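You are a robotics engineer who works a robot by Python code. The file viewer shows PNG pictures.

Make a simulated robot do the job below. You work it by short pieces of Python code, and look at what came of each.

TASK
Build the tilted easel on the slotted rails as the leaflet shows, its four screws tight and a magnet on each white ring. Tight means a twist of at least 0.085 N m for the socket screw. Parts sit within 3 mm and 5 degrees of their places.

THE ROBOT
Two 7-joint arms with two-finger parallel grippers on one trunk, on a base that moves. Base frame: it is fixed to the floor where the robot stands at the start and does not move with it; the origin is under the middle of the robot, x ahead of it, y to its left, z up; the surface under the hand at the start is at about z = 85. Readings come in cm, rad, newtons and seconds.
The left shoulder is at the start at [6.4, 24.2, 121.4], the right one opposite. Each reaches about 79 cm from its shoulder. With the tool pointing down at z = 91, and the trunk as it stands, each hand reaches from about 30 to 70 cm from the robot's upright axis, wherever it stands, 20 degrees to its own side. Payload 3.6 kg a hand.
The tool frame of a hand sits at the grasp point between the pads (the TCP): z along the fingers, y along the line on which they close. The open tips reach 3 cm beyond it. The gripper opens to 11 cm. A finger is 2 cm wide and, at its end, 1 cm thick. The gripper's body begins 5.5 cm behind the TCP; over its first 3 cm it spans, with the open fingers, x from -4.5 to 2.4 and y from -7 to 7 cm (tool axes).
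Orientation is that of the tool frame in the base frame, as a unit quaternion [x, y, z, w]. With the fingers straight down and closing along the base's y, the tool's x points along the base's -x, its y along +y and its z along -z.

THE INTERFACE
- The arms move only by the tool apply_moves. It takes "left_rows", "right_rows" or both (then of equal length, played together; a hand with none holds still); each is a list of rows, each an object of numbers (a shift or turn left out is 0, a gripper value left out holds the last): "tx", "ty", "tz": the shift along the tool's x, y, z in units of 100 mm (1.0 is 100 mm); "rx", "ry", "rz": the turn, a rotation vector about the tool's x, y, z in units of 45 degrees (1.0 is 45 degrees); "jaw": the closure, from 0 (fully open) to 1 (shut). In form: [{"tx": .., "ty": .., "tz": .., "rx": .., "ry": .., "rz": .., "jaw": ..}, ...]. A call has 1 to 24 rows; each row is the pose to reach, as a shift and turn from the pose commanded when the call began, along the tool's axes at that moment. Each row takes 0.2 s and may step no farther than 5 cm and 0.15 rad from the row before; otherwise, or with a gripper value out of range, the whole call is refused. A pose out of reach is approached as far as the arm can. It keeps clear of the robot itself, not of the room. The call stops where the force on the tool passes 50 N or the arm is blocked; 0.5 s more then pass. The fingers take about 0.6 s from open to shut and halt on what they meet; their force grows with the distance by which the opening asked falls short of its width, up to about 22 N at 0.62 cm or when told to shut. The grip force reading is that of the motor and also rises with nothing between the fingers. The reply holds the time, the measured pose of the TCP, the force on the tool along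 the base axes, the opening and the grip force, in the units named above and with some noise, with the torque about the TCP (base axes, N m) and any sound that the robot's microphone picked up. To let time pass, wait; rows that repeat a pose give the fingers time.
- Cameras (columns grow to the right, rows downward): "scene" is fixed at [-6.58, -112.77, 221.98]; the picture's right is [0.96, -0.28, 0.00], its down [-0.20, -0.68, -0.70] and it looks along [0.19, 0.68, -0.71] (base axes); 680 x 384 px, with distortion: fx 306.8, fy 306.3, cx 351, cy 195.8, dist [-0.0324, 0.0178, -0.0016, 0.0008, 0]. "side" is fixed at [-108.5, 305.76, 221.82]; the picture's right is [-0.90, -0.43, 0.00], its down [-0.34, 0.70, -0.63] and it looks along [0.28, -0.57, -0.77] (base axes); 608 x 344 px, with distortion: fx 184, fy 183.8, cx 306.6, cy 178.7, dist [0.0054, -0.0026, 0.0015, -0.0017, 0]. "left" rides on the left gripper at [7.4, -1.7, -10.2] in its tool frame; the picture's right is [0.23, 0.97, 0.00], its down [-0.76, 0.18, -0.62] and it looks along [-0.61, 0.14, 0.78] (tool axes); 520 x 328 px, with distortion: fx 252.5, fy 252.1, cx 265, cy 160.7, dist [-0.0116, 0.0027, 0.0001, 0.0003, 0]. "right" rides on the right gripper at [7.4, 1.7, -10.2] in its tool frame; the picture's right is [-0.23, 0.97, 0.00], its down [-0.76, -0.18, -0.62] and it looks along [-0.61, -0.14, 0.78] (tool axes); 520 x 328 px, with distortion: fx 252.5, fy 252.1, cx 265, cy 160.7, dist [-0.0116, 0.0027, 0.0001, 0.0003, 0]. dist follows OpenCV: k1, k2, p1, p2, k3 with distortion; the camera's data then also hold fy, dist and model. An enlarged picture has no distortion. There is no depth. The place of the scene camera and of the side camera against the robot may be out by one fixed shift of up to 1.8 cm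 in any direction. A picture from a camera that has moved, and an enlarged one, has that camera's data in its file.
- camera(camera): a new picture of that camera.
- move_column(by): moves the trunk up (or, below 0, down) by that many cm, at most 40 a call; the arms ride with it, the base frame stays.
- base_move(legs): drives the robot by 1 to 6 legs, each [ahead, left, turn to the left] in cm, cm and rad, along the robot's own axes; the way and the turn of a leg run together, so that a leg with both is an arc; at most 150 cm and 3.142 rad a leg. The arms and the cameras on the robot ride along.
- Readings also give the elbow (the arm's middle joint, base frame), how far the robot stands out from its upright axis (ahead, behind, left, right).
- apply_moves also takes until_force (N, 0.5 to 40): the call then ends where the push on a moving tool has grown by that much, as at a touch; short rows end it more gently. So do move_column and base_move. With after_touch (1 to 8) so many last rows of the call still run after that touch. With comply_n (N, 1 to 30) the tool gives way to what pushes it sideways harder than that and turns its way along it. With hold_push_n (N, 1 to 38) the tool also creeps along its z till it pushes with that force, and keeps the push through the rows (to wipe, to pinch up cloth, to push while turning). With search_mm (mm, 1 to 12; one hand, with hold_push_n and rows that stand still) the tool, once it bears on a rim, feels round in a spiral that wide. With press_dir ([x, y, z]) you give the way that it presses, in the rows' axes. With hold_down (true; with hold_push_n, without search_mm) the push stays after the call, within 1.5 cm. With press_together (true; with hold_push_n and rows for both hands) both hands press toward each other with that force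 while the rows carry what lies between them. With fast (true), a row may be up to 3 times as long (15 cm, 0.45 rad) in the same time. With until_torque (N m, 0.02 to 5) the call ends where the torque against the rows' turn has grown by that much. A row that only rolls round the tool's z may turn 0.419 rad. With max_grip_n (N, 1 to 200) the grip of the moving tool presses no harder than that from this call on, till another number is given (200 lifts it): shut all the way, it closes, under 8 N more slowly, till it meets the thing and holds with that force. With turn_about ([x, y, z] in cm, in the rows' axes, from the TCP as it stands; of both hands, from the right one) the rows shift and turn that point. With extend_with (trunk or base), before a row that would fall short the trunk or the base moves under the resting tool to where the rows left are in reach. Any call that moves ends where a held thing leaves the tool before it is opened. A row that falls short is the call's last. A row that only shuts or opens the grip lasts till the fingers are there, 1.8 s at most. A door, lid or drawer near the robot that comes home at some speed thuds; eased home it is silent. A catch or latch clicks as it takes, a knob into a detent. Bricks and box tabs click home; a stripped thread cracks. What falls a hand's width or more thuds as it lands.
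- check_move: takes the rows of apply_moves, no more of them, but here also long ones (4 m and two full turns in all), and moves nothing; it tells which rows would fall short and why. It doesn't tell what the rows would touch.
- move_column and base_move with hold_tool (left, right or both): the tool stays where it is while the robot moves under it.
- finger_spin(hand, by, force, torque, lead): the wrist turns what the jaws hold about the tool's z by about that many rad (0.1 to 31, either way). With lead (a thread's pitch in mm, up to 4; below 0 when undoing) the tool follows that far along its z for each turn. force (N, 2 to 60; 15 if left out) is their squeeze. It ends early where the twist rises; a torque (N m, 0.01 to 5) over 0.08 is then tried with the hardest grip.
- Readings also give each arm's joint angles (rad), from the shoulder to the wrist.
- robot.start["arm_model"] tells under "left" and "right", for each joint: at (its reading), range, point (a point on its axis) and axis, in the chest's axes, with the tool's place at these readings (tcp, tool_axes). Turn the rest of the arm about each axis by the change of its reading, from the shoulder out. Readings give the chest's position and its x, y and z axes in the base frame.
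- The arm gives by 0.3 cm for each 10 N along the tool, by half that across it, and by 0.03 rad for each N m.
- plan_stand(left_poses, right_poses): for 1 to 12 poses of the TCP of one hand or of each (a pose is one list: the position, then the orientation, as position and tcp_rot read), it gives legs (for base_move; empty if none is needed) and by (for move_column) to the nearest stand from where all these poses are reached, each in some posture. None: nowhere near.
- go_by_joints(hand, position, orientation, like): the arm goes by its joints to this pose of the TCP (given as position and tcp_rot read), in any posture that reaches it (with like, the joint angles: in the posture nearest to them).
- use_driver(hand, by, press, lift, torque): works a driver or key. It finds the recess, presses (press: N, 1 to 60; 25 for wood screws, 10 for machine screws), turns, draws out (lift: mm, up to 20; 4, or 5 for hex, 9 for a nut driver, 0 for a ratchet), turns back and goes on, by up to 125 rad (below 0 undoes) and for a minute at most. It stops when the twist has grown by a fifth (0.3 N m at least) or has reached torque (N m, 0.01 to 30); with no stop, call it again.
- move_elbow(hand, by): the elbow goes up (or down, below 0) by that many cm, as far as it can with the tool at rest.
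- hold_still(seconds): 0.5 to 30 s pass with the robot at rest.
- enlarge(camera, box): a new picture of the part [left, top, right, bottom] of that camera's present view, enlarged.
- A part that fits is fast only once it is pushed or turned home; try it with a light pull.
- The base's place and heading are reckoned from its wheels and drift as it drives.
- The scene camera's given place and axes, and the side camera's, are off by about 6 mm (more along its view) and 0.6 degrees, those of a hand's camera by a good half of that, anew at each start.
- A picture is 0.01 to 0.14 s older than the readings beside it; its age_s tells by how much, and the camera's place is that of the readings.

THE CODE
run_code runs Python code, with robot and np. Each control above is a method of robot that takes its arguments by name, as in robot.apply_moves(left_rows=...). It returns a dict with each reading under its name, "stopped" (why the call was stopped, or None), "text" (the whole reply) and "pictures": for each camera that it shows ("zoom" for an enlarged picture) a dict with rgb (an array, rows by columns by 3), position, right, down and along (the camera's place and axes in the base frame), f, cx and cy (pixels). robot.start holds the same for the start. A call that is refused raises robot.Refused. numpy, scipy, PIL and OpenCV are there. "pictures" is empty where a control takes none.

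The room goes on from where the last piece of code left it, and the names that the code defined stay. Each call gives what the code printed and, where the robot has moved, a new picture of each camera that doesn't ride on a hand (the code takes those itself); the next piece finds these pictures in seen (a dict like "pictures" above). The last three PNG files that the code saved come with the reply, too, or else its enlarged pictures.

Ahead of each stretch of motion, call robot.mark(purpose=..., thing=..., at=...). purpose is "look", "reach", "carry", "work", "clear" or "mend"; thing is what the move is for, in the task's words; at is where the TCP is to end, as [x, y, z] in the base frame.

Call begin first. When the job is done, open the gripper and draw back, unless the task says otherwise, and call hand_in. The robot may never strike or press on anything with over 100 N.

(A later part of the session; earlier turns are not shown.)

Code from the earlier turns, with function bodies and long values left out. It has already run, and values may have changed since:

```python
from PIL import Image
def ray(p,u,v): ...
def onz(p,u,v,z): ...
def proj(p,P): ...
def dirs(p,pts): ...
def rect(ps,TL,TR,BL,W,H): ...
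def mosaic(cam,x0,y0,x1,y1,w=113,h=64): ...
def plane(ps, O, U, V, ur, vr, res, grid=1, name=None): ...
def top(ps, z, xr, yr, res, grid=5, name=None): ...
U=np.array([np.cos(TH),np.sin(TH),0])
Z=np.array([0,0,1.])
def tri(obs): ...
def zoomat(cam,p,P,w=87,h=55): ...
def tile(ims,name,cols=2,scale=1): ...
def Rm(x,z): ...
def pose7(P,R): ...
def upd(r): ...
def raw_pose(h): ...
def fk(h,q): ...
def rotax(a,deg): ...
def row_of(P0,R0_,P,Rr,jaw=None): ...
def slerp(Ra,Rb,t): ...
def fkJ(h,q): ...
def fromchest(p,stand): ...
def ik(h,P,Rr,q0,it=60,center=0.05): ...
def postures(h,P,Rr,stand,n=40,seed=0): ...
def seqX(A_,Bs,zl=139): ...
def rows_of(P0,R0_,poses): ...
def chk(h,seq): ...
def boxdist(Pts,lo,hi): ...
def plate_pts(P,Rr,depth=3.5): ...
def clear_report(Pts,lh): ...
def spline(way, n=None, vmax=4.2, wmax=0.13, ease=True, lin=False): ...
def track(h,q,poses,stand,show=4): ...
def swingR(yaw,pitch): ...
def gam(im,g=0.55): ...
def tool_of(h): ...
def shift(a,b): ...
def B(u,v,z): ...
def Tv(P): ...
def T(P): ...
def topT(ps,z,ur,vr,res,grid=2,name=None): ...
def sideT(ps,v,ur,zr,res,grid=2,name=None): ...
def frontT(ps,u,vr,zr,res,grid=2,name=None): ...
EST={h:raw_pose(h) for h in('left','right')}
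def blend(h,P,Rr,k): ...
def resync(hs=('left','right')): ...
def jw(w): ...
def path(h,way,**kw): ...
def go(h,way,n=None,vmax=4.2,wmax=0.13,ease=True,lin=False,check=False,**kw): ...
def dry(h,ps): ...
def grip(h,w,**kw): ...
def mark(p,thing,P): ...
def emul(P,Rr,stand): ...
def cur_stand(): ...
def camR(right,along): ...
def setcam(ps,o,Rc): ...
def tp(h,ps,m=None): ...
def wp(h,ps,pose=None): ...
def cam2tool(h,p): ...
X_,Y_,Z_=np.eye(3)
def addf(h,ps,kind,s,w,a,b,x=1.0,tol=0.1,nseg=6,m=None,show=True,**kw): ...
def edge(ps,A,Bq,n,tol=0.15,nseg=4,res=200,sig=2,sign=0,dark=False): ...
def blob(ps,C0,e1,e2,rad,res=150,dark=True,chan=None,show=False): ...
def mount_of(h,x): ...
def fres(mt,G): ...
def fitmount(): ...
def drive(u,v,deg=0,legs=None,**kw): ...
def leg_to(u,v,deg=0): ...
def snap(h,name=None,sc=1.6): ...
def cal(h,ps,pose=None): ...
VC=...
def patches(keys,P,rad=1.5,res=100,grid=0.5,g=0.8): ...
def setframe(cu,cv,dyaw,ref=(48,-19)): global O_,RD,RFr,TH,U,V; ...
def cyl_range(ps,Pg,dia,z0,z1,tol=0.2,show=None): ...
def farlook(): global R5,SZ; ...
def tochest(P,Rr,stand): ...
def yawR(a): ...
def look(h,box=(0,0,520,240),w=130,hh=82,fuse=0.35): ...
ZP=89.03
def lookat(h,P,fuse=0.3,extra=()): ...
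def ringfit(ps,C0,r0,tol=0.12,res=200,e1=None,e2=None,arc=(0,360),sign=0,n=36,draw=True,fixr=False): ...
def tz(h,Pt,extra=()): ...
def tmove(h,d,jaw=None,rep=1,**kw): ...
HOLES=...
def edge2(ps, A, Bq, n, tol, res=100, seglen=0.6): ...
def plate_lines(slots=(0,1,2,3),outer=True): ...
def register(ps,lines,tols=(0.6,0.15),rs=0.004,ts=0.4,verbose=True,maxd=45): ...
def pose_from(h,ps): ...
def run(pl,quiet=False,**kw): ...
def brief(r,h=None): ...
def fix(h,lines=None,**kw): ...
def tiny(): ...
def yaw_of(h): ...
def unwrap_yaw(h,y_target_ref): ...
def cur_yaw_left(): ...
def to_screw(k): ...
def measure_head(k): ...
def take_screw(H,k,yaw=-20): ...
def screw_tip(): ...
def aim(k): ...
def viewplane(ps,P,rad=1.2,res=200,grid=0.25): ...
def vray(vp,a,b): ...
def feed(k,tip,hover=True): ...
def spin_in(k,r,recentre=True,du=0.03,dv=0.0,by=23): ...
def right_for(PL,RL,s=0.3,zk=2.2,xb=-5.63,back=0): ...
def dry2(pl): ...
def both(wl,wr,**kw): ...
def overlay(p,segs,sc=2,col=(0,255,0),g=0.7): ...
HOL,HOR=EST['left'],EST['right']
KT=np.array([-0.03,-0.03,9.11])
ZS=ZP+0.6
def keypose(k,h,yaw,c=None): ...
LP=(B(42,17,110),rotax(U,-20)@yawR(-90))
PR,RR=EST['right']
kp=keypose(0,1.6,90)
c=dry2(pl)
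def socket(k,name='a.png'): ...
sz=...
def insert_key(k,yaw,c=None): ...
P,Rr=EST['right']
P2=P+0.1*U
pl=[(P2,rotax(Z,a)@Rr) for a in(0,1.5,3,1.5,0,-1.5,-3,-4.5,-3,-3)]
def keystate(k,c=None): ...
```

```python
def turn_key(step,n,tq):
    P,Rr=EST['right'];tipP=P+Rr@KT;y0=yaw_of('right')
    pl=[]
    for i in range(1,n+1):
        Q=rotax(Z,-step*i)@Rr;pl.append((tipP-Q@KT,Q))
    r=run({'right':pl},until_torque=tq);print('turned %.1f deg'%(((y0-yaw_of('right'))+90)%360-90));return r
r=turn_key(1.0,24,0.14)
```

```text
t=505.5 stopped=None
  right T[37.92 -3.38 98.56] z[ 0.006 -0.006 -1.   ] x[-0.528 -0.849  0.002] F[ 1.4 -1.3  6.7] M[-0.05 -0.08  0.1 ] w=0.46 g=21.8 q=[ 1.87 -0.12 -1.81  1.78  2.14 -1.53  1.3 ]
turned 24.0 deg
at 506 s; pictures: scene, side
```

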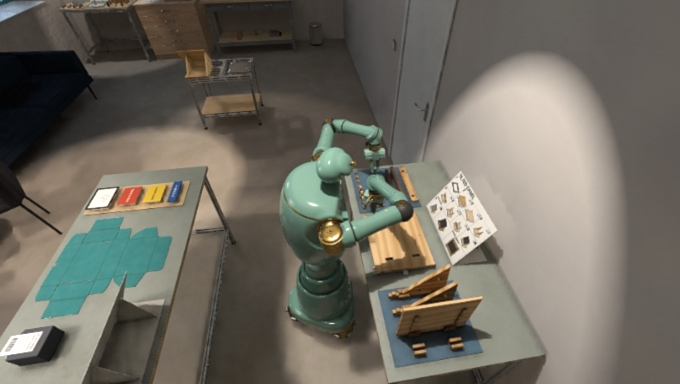

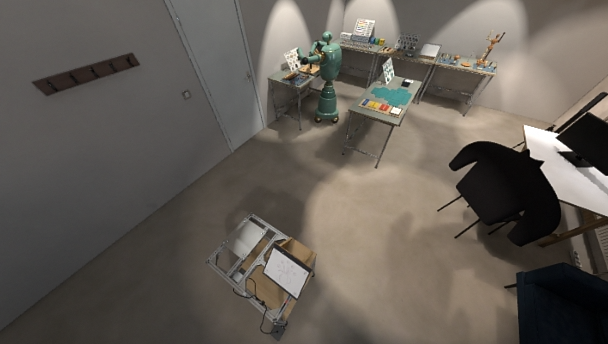

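```python
r=turn_key(2.0,22,0.07)
keystate(0)
pt=tp('right',mosaic('right',220,20,360,210,87,55))
tile([gam(plane(pt,X_*0,Y_,Z_,(-2,2),(11,3),80,1),.55),gam(plane(pt,Z_*-0.1,Y_,X_,(-2,2),(4,-4),80,1),.55)],'b.png',2)
```

```text
t=510.7 stopped=stopped in row 13 (right hand): the torque grew by the amount asked; the commanded pose is now the measured one
  right T[37.95 -3.33 98.56] z[ 0.002 -0.012 -1.   ] x[-0.824 -0.566  0.005] F[ 0.2 -0.9  1.7] M[-0.06  0.04  0.02] w=0.46 g=22.0 q=[ 1.95 -0.15 -1.87  1.77  2.17 -1.43  1.66]
  stopped in row 13 (right hand): the torque grew by the amount asked; the commanded pose is now the measured one
turned 23.3 deg
reg n=45 inl=44 med=0.003 dt [-0.03  -0.09  -0.201] dr [-0.04 -0.01  0.04] sd [0.035 0.037 0.039] [0.1  0.1  0.04]
tool [37.922 -3.423 98.358] z [ 0.0024 -0.0126 -0.9999] x [-0.8239 -0.5667  0.0051]
tip [-0.014 -0.046 -0.381] yaw 34.52
at 511 s; pictures: scene, side, a.png, b.png
```

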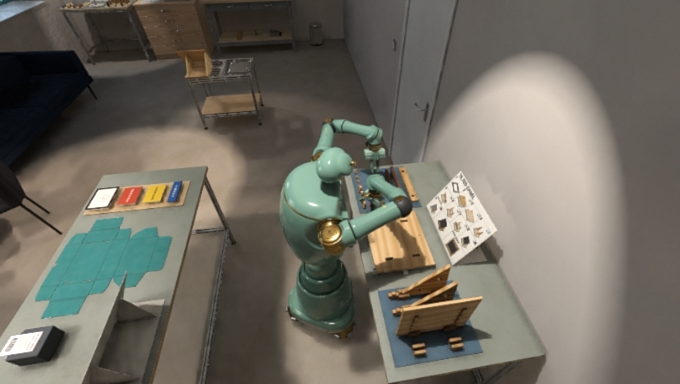

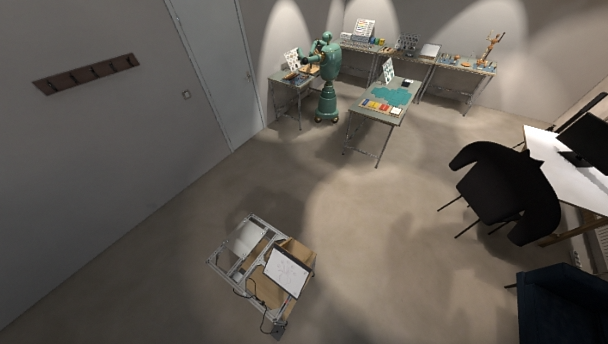

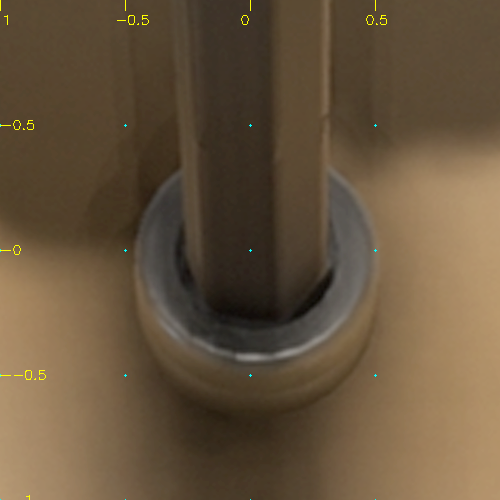

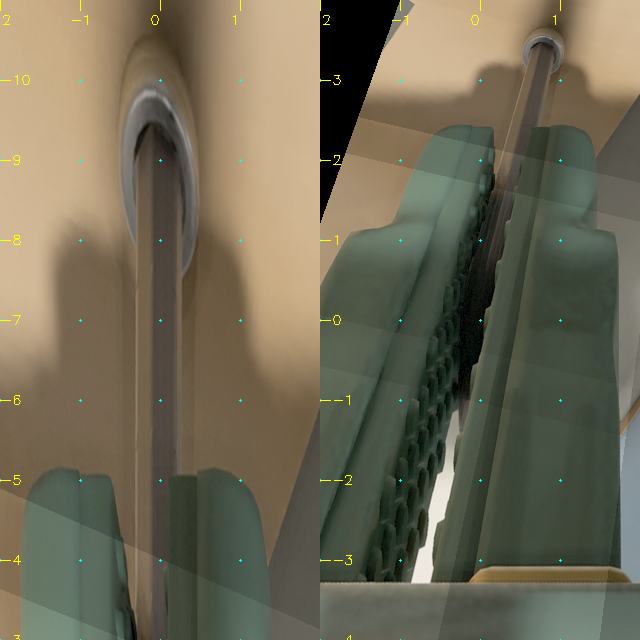

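```python
YAWR=[34.5]
def key_to(k,yaw):
    P,Rr=EST['right'];y0=YAWR[0];tip=T(P+Rr@KT);kp=keypose(k,1.6,yaw)
    def mid(t,h):
        Rq=yawR(y0+(yaw-y0)*t);c=B(tip[0]+(HOLES[k][0]-tip[0])*t,tip[1]+(HOLES[k][1]-tip[1])*t,ZS+h);return (c-Rq@KT,Rq)
    way=[(P-Rr[:,2]*1.2,Rr),mid(.25,2.4),mid(.6,2.6),kp]
    mark('carry','hex key',kp[0]);r=go('right',way,wmax=.145,check=True);YAWR[0]=yaw
    if r:
        global sz;sz=socket(k)
    return r
r=key_to(2,130)
```

```text
t=514.6 stopped=None
  right T[ 58.03  -3.69 100.55] z[ 0.001 -0.003 -1.   ] x[ 0.636 -0.772  0.003] F[-0.   0.9 -0.2] M[ 0.03 -0.02  0.01] w=0.46 g=21.8 q=[ 1.63 -0.2  -1.49  0.92  2.1  -1.96 -0.5 ]
reg n=62 inl=60 med=0.002 dt [-0.058 -0.058 -0.052] dr [ 0.06 -0.1  -0.04] sd [0.035 0.06  0.038] [0.16 0.07 0.04]
tool [ 57.988  -3.698 100.446] z [ 0.0026 -0.001  -1.    ] x [ 0.6371 -0.7708  0.0024]
cam [ 61.22 -10.28 110.68] yaw 129.57
at 515 s; pictures: scene, side, a.png
```

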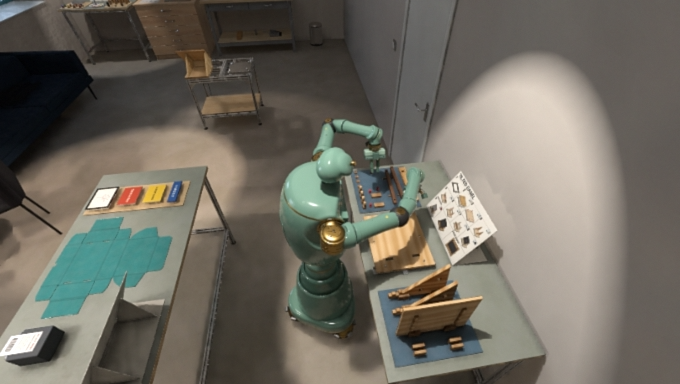

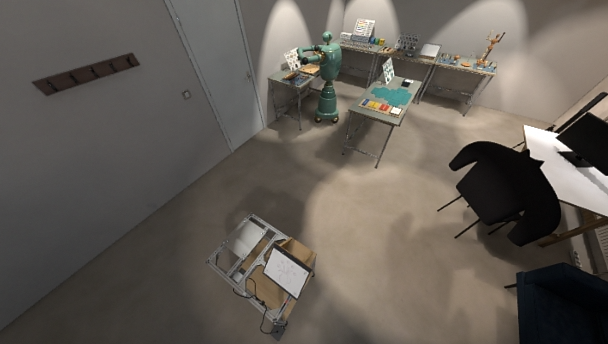

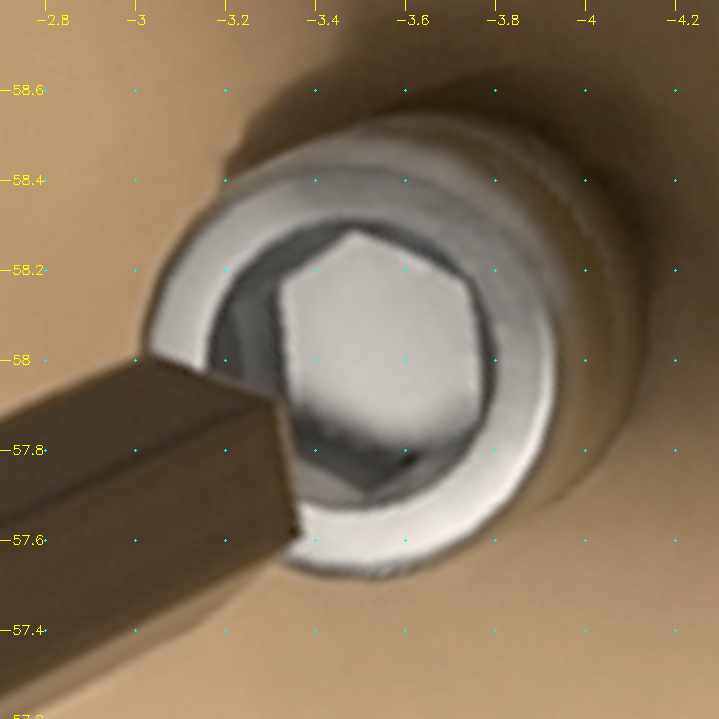

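```python
def insert_key(k,yaw,c=None):
    hu,hv=HOLES[k];c=B(hu,hv,ZS) if c is None else c
    mark('work','screw',keypose(k,-0.35,yaw)[0])
    go('right',[keypose(k,0.3,yaw,c)],vmax=0.8,wmax=.1,quiet=True);fix('right');YAWR[0]=yaw
    P,Rr=EST['right'];print('tip err',Tv(P+Rr@KT-c).round(3))
    r=go('right',[keypose(k,0.15,yaw,c),keypose(k,-0.62,yaw,c)],vmax=0.17,lin=True,ease=False,until_force=6)
    keystate(k,c);P,Rr=EST['right'];e=P+Rr@KT-c
    if e[2]>-0.27:
        P2=P-np.array([e[0],e[1],0])*1.3
        r=run({'right':[(P2,rotax(Z,a)@Rr) for a in(0,1.5,3,1.5,0,-1.5,-3,-3)]},hold_push_n=6);keystate(k,c);YAWR[0]-=3
    P,Rr=EST['right'];return (P+Rr@KT-c)[2]
def turn_key(step,n,tq):
    P,Rr=EST['right'];tipP=P+Rr@KT;y0=yaw_of('right');pl=[]
    for i in range(1,n+1):
        Q=rotax(Z,-step*i)@Rr;pl.append((tipP-Q@KT,Q))
    r=run({'right':pl},until_torque=tq);d=((y0-yaw_of('right'))+30)%360-30;YAWR[0]-=d;print('turned %.1f deg'%d);return r
dz=insert_key(2,126,B(58,-3.5,ZS+0.04));print(dz)
```

```text
reg n=63 inl=63 med=0.002 dt [-0.012 -0.045  0.078] dr [ 0.25 -0.18  0.4 ] sd [0.032 0.069 0.039] [0.19 0.07 0.04]
tool [57.956 -3.551 99.181] z [ 0.0033  0.0048 -1.    ] x [ 0.5937 -0.8047 -0.0019]
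tip err [-0.008  0.035  0.401]
t=517.5 stopped=stopped in row 7 (right hand): the force on the tool changed by as much as was asked; the commanded pose now lies on the row's line, as far along as the tool got
  right T[58.02 -3.47 98.44] z[-0.002  0.001 -1.   ] x[ 0.583 -0.812 -0.002] F[ 0.1 -0.1  2.1] M[-0.04  0.04  0.  ] w=0.46 g=21.9 q=[ 1.59 -0.21 -1.5   0.9   2.06 -1.92 -0.47]
  stopped in row 7 (right hand): the force on the tool changed by as much as was asked; the commanded pose now lies on the row's line, as far along as the tool got
reg n=62 inl=61 med=0.002 dt [ 0.045 -0.059 -0.048] dr [0.04 0.06 0.1 ] sd [0.03  0.052 0.035] [0.15 0.07 0.04]
tool [58.038 -3.526 98.399] z [-0.0029  0.0014 -1.    ] x [ 0.5848 -0.8112 -0.0028]
tip [ 0.018  0.028 -0.381] yaw 125.79
-0.3808082018343555
at 518 s; pictures: scene, side, a.png
```

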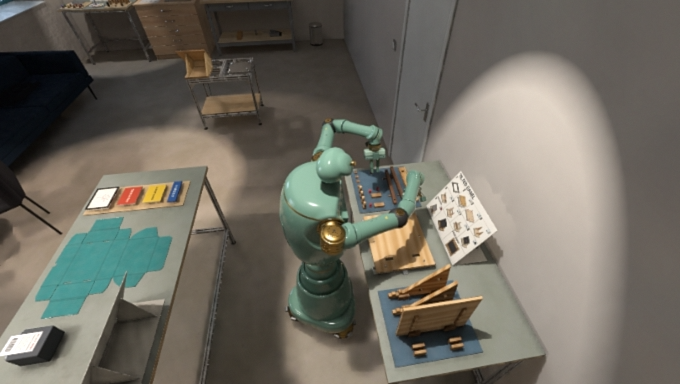

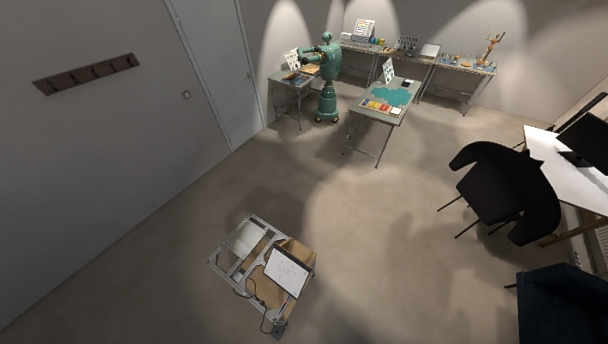

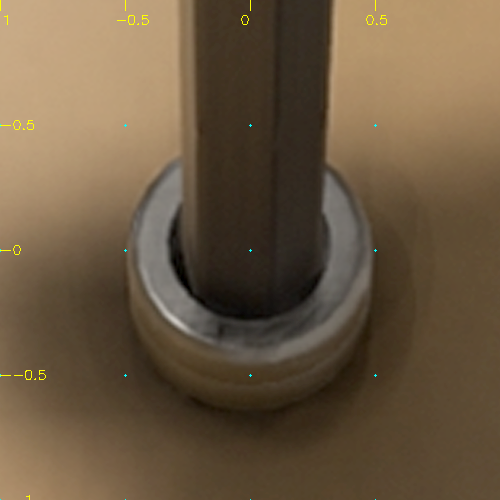

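```python
r=turn_key(6.0,24,0.16);keystate(2)
```

```text
t=523.2 stopped=None
  right T[57.89 -3.31 98.39] z[-0.005 -0.008 -1.   ] x[-0.949  0.315  0.002] F[-0.1 -0.   1.4] M[-0.02  0.05  0.02] w=0.46 g=21.8 q=[ 1.8  -0.24 -1.88  0.9   2.35 -1.65  1.91]
turned 144.0 deg
reg n=72 inl=69 med=0.004 dt [ 0.019  0.093 -0.004] dr [-0.25  0.26  0.04] sd [0.053 0.012 0.03 ] [0.04 0.11 0.04]
tool [57.937 -3.373 98.383] z [-0.0022 -0.0047 -1.    ] x [-0.9501  0.312   0.0007]
tip [-0.064  0.046 -0.357] yaw -18.18
at 523 s; pictures: scene, side, a.png
```

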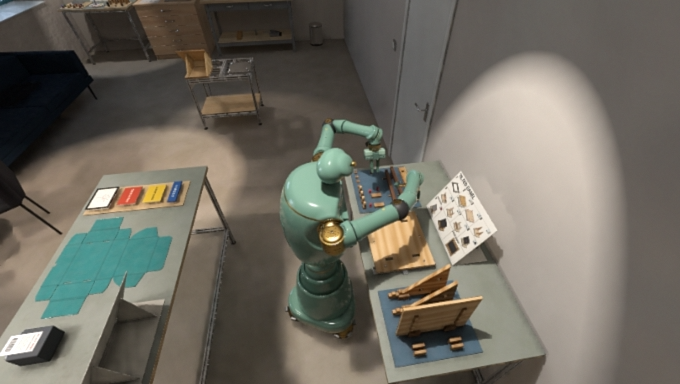

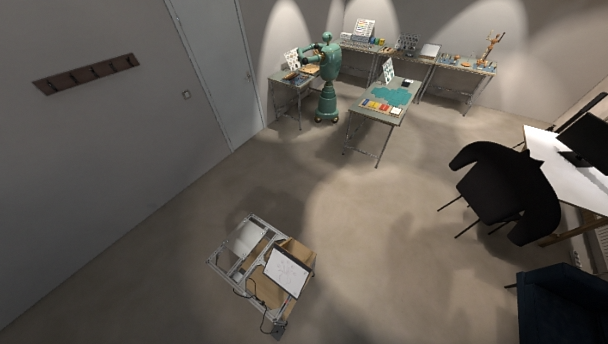

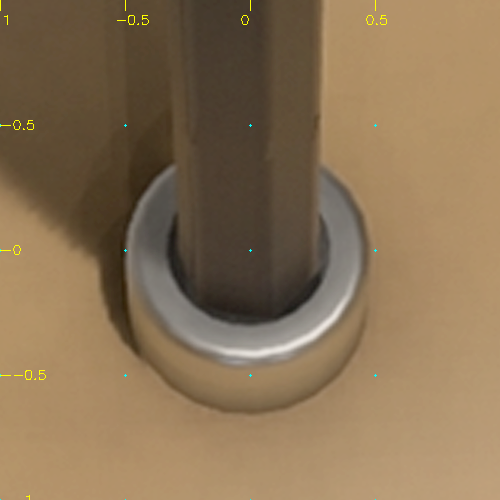

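```python
al=r["right joints allow a turn about the tool's z of"];print(al)
n=int(min(24,np.degrees(al[0])/6-1));r=turn_key(6.0,n,0.15);keystate(2);print(r["right joints allow a turn about the tool's z of"])
```

```text
[1.396, -5.061]
t=527.3 stopped=stopped in row 12 (right hand): the torque grew by the amount asked; the commanded pose is now the measured one
  right T[58.02 -3.43 98.4 ] z[ 0.002 -0.001 -1.   ] x[-0.12   0.993 -0.001] F[-0.  -0.6  1.2] M[0.   0.08 0.03] w=0.46 g=22.2 q=[ 1.89 -0.27 -2.08  0.91  2.52 -1.51  2.95]
  stopped in row 12 (right hand): the torque grew by the amount asked; the commanded pose is now the measured one
turned 64.9 deg
reg n=77 inl=77 med=0.003 dt [ 0.011 -0.004 -0.059] dr [0.02 0.06 0.05] sd [0.036 0.034 0.034] [0.1  0.08 0.03]
tool [58.028 -3.429 98.34 ] z [ 0.0005 -0.0009 -1.    ] x [-0.1205  0.9927 -0.001 ]
tip [ 0.007  0.029 -0.4  ] yaw -83.08
[0.175, -6.283]
at 527 s; pictures: scene, side, a.png
```

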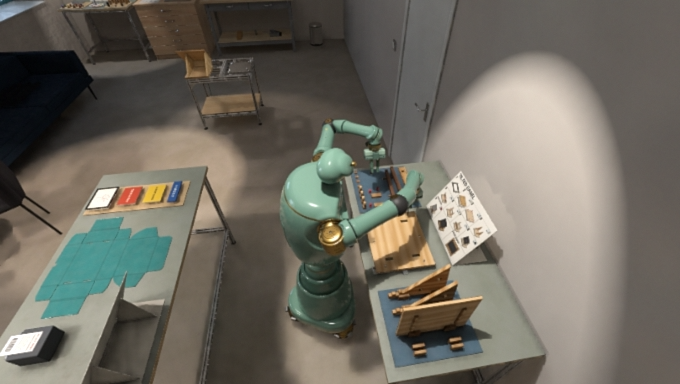

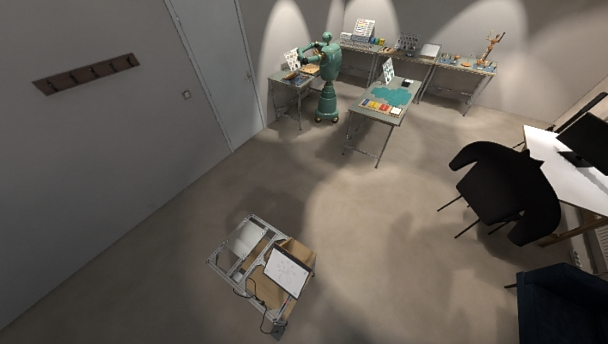

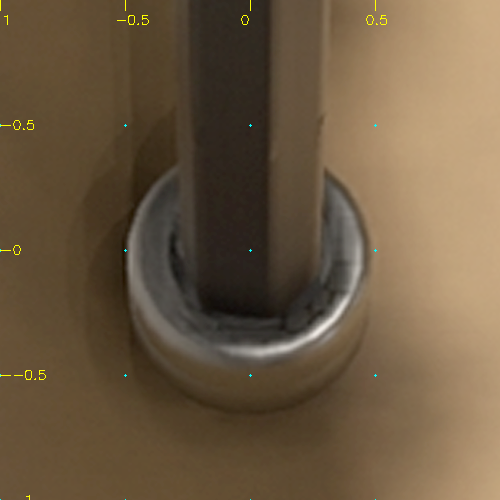

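```python
print(YAWR);r=key_to(1,170)
```

```text
[np.float64(-82.96268495365747)]
t=535.3 stopped=None
  right T[ 57.98 -34.43 100.51] z[ 0.     0.006 -1.   ] x[ 0.984 -0.179 -0.001] F[ 0.5 -0.2  0.6] M[-0.    0.02  0.02] w=0.46 g=22.2 q=[ 1.44  0.69 -1.22  1.65  2.16 -2.2  -1.28]
reg n=82 inl=76 med=0.002 dt [ 0.079 -0.022  0.004] dr [ 0.03 -0.03  0.1 ] sd [0.057 0.025 0.038] [0.07 0.15 0.03]
tool [ 58.073 -34.487 100.47 ] z [ 0.0006  0.0051 -1.    ] x [ 0.9844 -0.176  -0.0003]
cam [ 64.82 -37.46 110.67] yaw 169.86
at 535 s; pictures: scene, side, a.png
```

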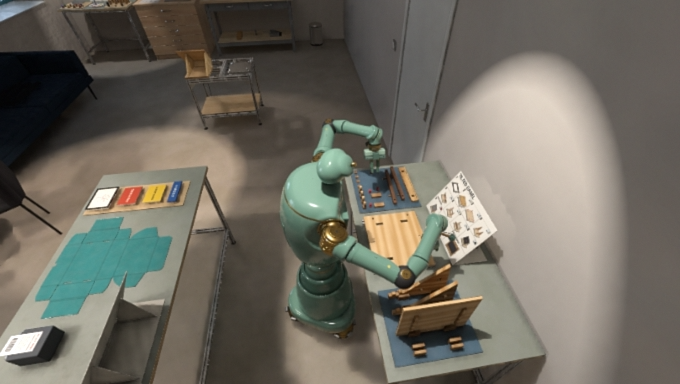

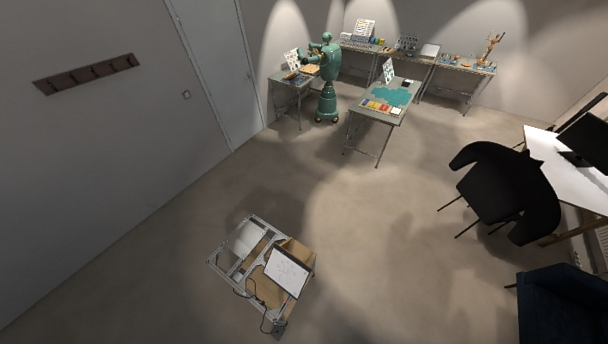

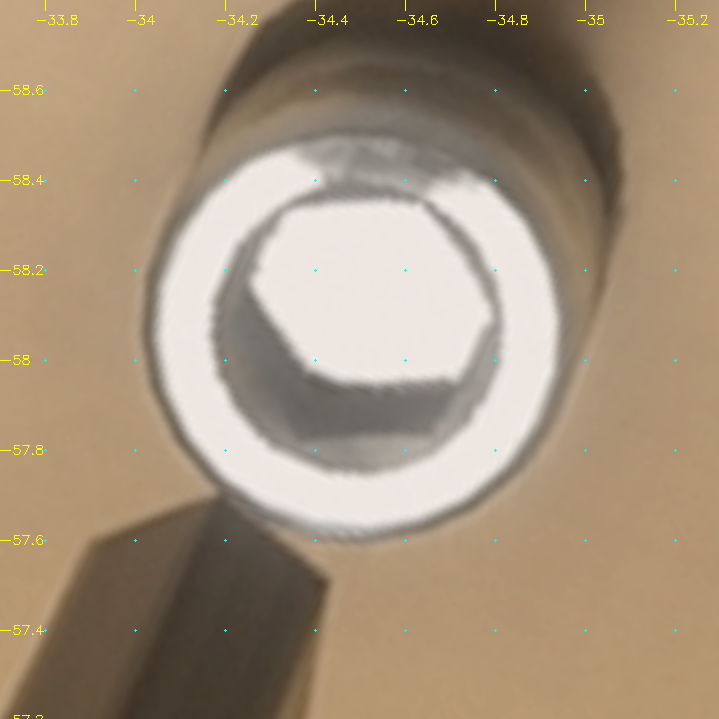

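```python
def tighten(k):
    r=turn_key(6.0,24,0.16)
    if r['stopped'] is None:
        al=r["right joints allow a turn about the tool's z of"];n=int(min(24,np.degrees(al[0])/6-1));m=Tv(np.array(r['right_torque']))[2]
        if n>1: r=turn_key(6.0,n,float(np.clip(0.17-m,0.06,0.16)))
    keystate(k);return r
dz=insert_key(1,154,B(58.05,-34.49,ZS))
if dz<-0.27: r=tighten(1)
```

```text
reg n=73 inl=64 med=0.003 dt [-0.062  0.071  0.023] dr [-0.16 -0.03  0.12] sd [0.075 0.04  0.076] [0.13 0.21 0.02]
tool [ 57.972 -34.493  99.051] z [ 0.0005 -0.0029 -1.    ] x [ 0.8998 -0.4364  0.0017]
tip err [-0.087  0.01   0.311]
t=538.0 stopped=None
  right T[ 57.93 -34.49  98.28] z[ 0.004 -0.003 -1.   ] x[ 0.899 -0.437  0.004] F[1.8 0.  3.6] M[ 0.1  -0.14  0.01] w=0.46 g=22.3 q=[ 1.42  0.7  -1.26  1.65  2.09 -2.12 -1.06]
reg n=71 inl=60 med=0.004 dt [0.021 0.055 0.223] dr [-0.18 -0.04  0.17] sd [0.067 0.036 0.074] [0.12 0.19 0.02]
tool [ 58.066 -34.52   98.341] z [ 0.0011 -0.0034 -1.    ] x [ 0.9001 -0.4356  0.0025]
tip [ 0.013 -0.02  -0.4  ] yaw 154.17
t=542.8 stopped=stopped in row 13 (right hand): the torque grew by the amount asked; the commanded pose is now the measured one
  right T[ 57.93 -34.38  98.32] z[ 0.001  0.004 -1.   ] x[-0.132 -0.991 -0.004] F[-0.7 -0.1  1.4] M[ 0.02 -0.02  0.03] w=0.46 g=21.9 q=[ 1.54  0.71 -1.44  1.64  2.09 -1.96  0.12]
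  stopped in row 13 (right hand): the torque grew by the amount asked; the commanded pose is now the measured one
turned 71.8 deg
reg n=39 inl=39 med=0.005 dt [ 0.112 -0.149  0.047] dr [-0.08  0.04  0.02] sd [0.075 0.068 0.05 ] [0.21 0.16 0.08]
tool [ 58.031 -34.542  98.355] z [ 0.0007  0.0029 -1.    ] x [-0.1316 -0.9913 -0.003 ]
tip [ 0.071  0.01  -0.384] yaw 82.44
at 543 s; pictures: scene, side, a.png
```

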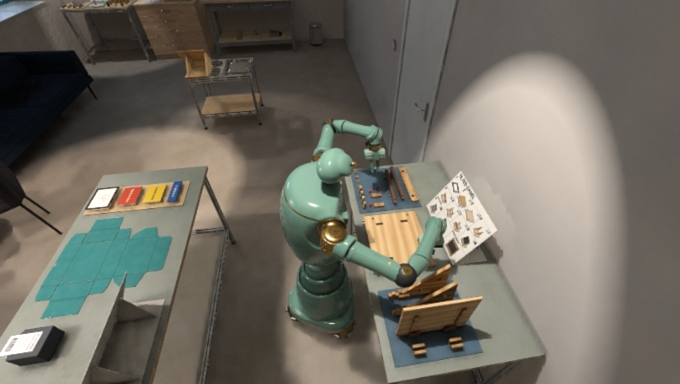

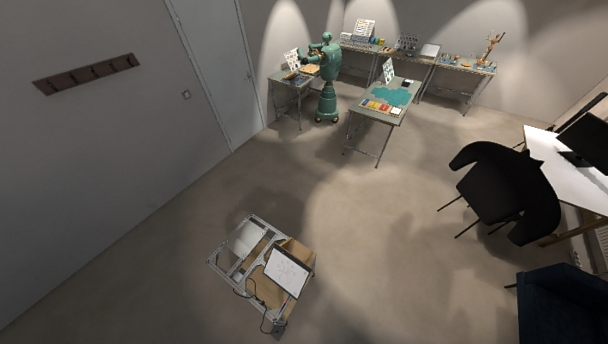

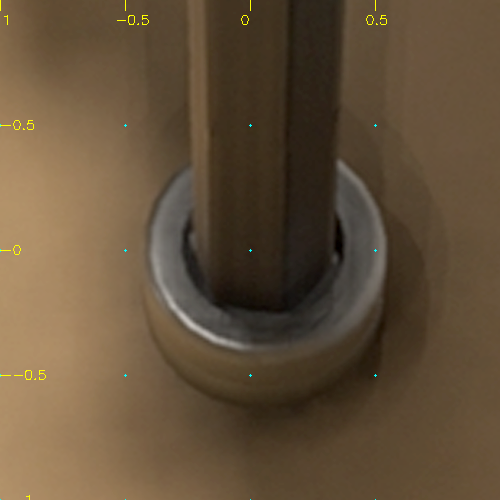

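```python
print(YAWR);r=key_to(3,195)
```

```text
[np.float64(82.24497354838249)]
t=546.2 stopped=None
  right T[ 38.14 -34.43 100.46] z[-0.004  0.001 -1.   ] x[ 0.967  0.254 -0.004] F[0.4 0.7 0.3] M[-0.01  0.02  0.  ] w=0.46 g=22.1 q=[ 1.34  1.   -1.2   2.47  2.27 -2.19 -1.2 ]
reg n=50 inl=50 med=0.002 dt [ 0.164 -0.     0.029] dr [-0.12  0.04 -0.18] sd [0.091 0.076 0.043] [0.17 0.21 0.1 ]
tool [ 38.269 -34.454 100.465] z [-0.004  -0.0012 -1.    ] x [ 0.9676  0.2524 -0.0042]
cam [ 45.66 -34.27 110.65] yaw -165.38
at 546 s; pictures: scene, side, a.png
```

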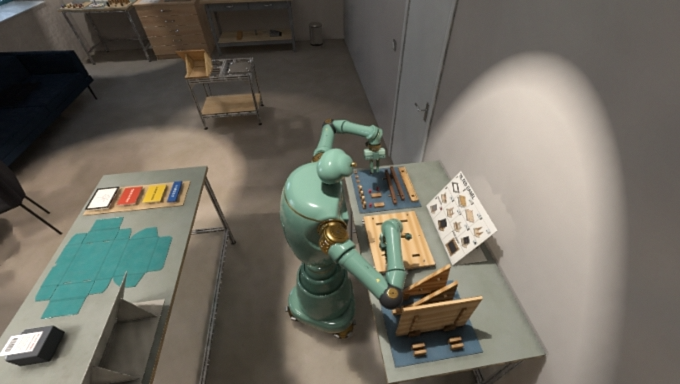

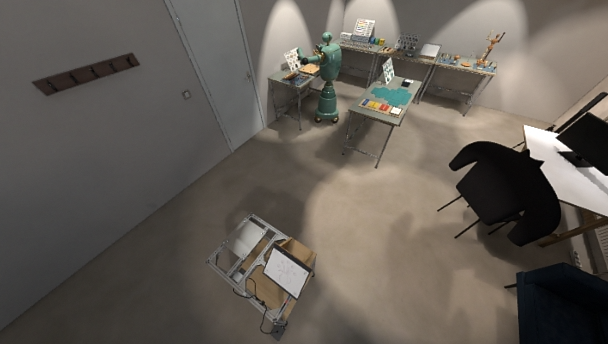

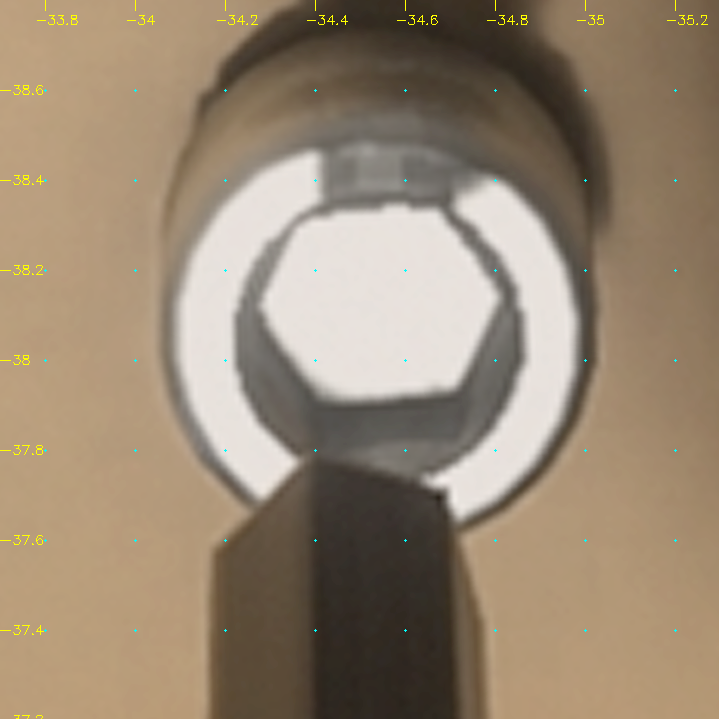

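```python
dz=insert_key(3,215,B(38.05,-34.54,ZS+0.03))
if dz<-0.27: r=tighten(3)
```

```text
reg n=39 inl=39 med=0.002 dt [-0.073  0.006 -0.114] dr [-0.05  0.1  -0.04] sd [0.1   0.071 0.047] [0.17 0.24 0.1 ]
tool [ 37.975 -34.548  98.967] z [-0.0018 -0.0007 -1.    ] x [ 0.8194  0.5733 -0.0019]
tip err [-0.134 -0.007  0.197]
t=549.7 stopped=stopped in row 6 (right hand): the force on the tool changed by as much as was asked; the commanded pose now lies on the row's line, as far along as the tool got
  right T[ 37.91 -34.43  98.34] z[ 0.005  0.004 -1.   ] x[0.817 0.576 0.006] F[0.6 0.4 1.7] M[ 0.01 -0.05 -0.01] w=0.46 g=22.5 q=[ 1.21  0.99 -1.15  2.48  2.19 -2.22 -1.56]
  stopped in row 6 (right hand): the force on the tool changed by as much as was asked; the commanded pose now lies on the row's line, as far along as the tool got
reg n=37 inl=37 med=0.002 dt [ 0.15  -0.11   0.043] dr [-0.11  0.11 -0.02] sd [0.112 0.08  0.048] [0.2  0.27 0.12]
tool [ 38.037 -34.558  98.4  ] z [ 0.003   0.0021 -1.    ] x [0.8173 0.5761 0.0037]
tip [-0.028  0.009 -0.37 ] yaw -144.82
t=555.0 stopped=None
  right T[ 37.91 -34.42  98.39] z[-0.002 -0.01  -1.   ] x[-0.323 -0.946  0.01 ] F[ 1.5 -0.4 -0.4] M[-0.04 -0.12 -0.01] w=0.46 g=21.7 q=[ 1.53  1.02 -1.51  2.48  2.09 -1.95  0.84]
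turned 144.0 deg
t=559.1 stopped=stopped in row 11 (right hand): the torque grew by the amount asked; the commanded pose is now the measured one
  right T[ 37.88 -34.47  98.39] z[ 0.001 -0.008 -1.   ] x[-0.986 -0.166  0.   ] F[-0.4 -0.   2.2] M[-0.04  0.04  0.03] w=0.46 g=22.3 q=[ 1.66  1.03 -1.64  2.47  2.06 -1.85  1.87]
  stopped in row 11 (right hand): the torque grew by the amount asked; the commanded pose is now the measured one
turned 61.6 deg
reg n=29 inl=27 med=0.006 dt [ 0.013 -0.048 -0.008] dr [0.02 0.03 0.2 ] sd [0.06  0.049 0.05 ] [0.14 0.18 0.13]
tool [ 37.892 -34.493  98.379] z [ 0.0007 -0.0076 -1.    ] x [-0.9855 -0.1697  0.0006]
tip [-0.067 -0.087 -0.361] yaw 9.77
at 559 s; pictures: scene, side, a.png
```

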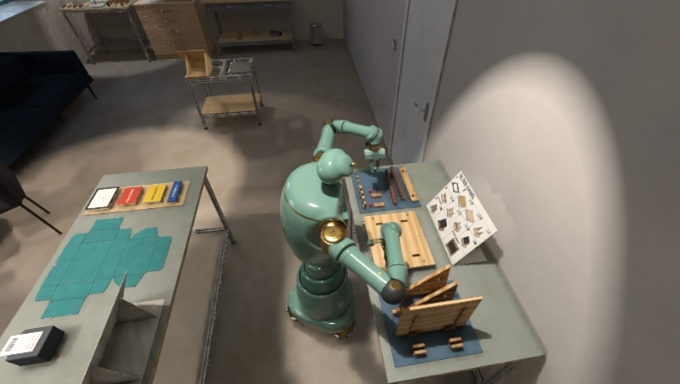

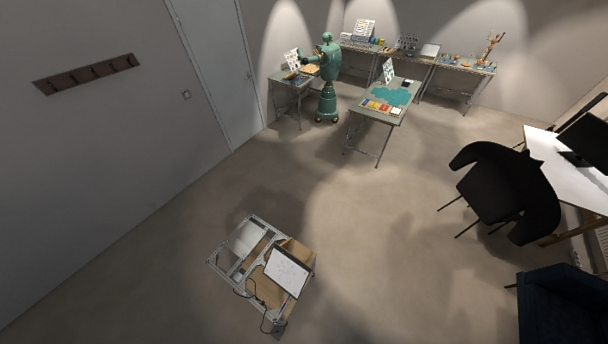

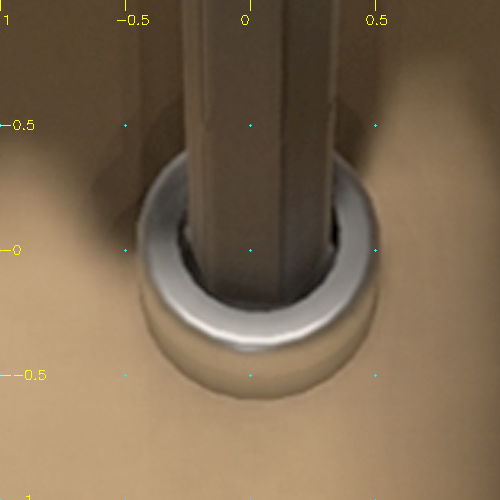

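```python
PR,RR=EST['right']
HLp=(HOL[0]-5*HOL[1][:,2],HOL[1],jw(2.0))
pl=both([HLp],[(PR-RR[:,2]*1.8,RR),(B(41,-25,104.5),slerp(RR,HOR[1],.5)),HOR],vmax=3.2,wmax=.12)
c=dry2(pl);print(c)
def key_in_left():
    PL,RL=EST['left'];PR,RR=EST['right']
    kp=[RL.T@(PR+RR@np.array(a)-PL) for a in(KT,[0,0,-0.08])];print('key in left tool',np.round(kp,2));zk=kp[0][2]
    pt=tp('left',mosaic('left',220,0,360,220,87,55))
    Image.fromarray(gam(plane(pt,Z_*(zk-0.25),X_,Y_,(5,-8),(2.5,-2.5),100,1),.6)).save('a.png');return kp
if 'every' in c:
    mark('carry','hex key',HOR[0]);r=run(pl);kp=key_in_left()
```

```text
every row is in reach
t=562.3 stopped=None
  left T[ 44.15  -3.61 107.58] z[-0.002 -0.702 -0.712] x[ 0.002  0.712 -0.702] F[ 0.9 -0.3 -0.6] M[ 0.04 -0.03 -0.01] w=1.98 g=0.2 q=[ 1.82  1.01 -1.65  2.25  2.2  -0.96 -0.21]
  right T[ 44.15 -11.9  106.71] z[ 0.001  0.709 -0.706] x[-1.     0.    -0.001] F[-0.5  0.   0.2] M[-0.01 -0.02  0.01] w=0.46 g=22.1 q=[ 1.49  0.63 -1.32  2.17  1.86 -1.15  1.82]
key in left tool [[ 3.82  0.03  6.58]
 [-5.37  0.01  6.51]]
at 562 s; pictures: scene, side, a.png
```

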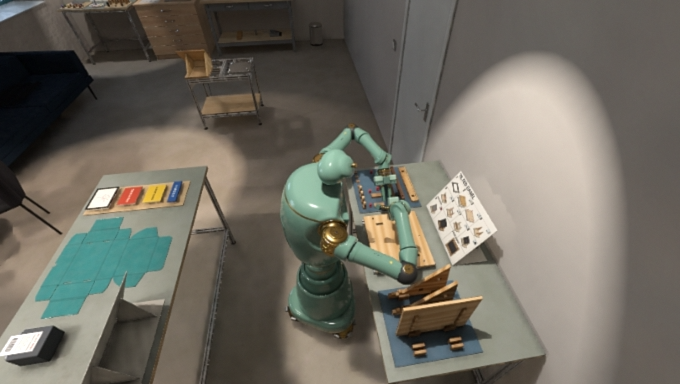

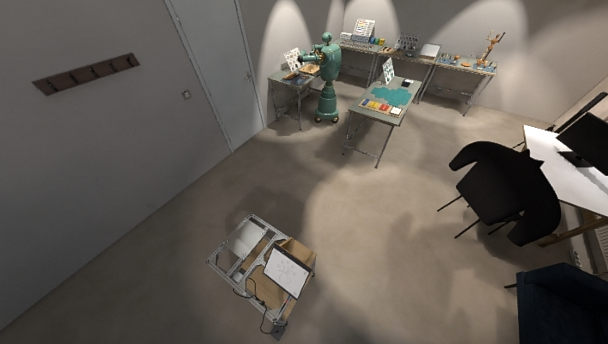

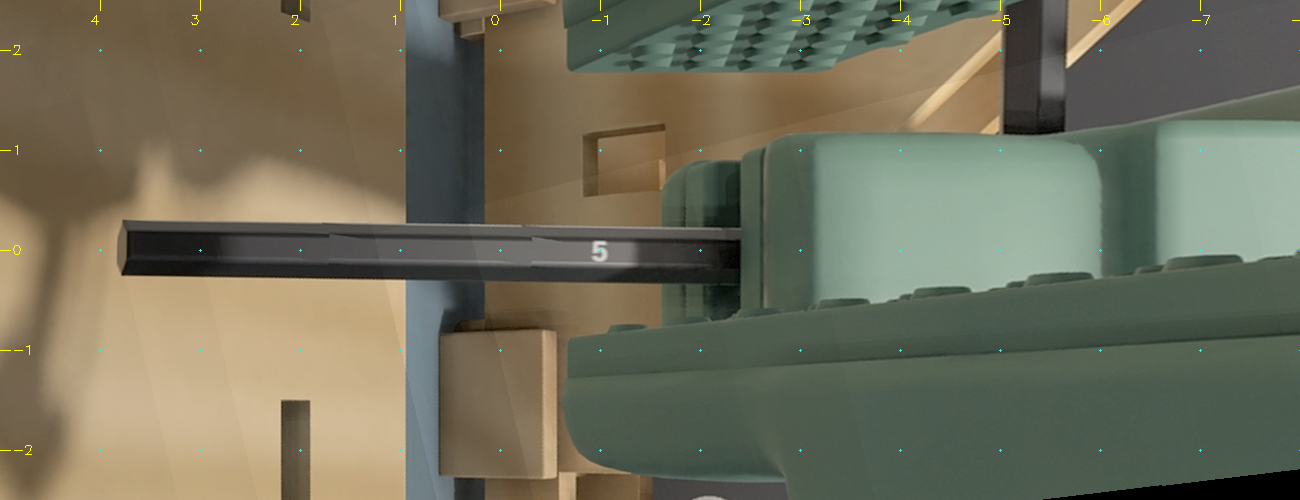

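```python
PL,RL=EST['left'];P2=PL+RL@np.array([0.33,0.0,4.37])
mark('reach','hex key',P2)
pl=path('left',[(P2,RL,jw(1.8))],vmax=1.6)+[(P2,RL,1.0)]
r=run({'left':pl});brief(r,'right')
if 0.3<r['left_grip_width']<0.62:
    PR,RR=EST['right'];mark('clear','hex key',PR-5*RR[:,2])
    r=run({'right':[(PR,RR,jw(2.0)),(PR,RR,jw(2.0))]+[(PR-s*RR[:,2],RR,jw(2.0)) for s in(1,3,5)]})
    pt=tp('left',mosaic('left',220,0,360,220,87,55))
    Image.fromarray(gam(plane(pt,Z_*1.81,X_,Y_,(5,-8),(2.5,-2.5),100,1),.6)).save('a.png')
    # side wedge shapes from the earlier views
    VC['R8r']=register(VC['R8'],plate_lines(),maxd=60)
    sideT(VC['R8r'],-48.75,(34,66),(84,112),45,1,'b.png')
```

```text
t=564.1 stopped=None
  left T[ 44.03  -6.37 104.07] z[-0.002 -0.7   -0.714] x[ 0.003  0.714 -0.7  ] F[ 0.5 -0.3  0.6] M[ 0.05 -0.04 -0.09] w=0.46 g=22.2 q=[ 1.74  0.92 -1.69  2.24  2.02 -0.87 -0.15]
t=564.1 stopped=None
  right T[ 44.11 -12.03 106.69] z[-0.004  0.71  -0.704] x[-1.    -0.003  0.002] F[0.2 0.  0.6] M[0.02 0.07 0.05] w=0.46 g=21.8 q=[ 1.49  0.63 -1.32  2.17  1.86 -1.15  1.81]
t=565.8 stopped=None
  right T[ 43.75 -15.53 110.15] z[-0.004  0.712 -0.703] x[-1.    -0.003  0.002] F[-0.2 -0.2  0.2] M[-0.01 -0.01  0.  ] w=1.95 g=0.1 q=[ 1.56  0.75 -1.26  2.22  2.04 -1.2   1.77]
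reg n=59 inl=59 med=0.001 dt [ 0.008 -0.006 -0.053] dr [ 0.1  -0.04  0.03] sd [0.103 0.071 0.101] [0.09 0.16 0.06]
at 566 s; pictures: scene, side, a.png, b.png
```

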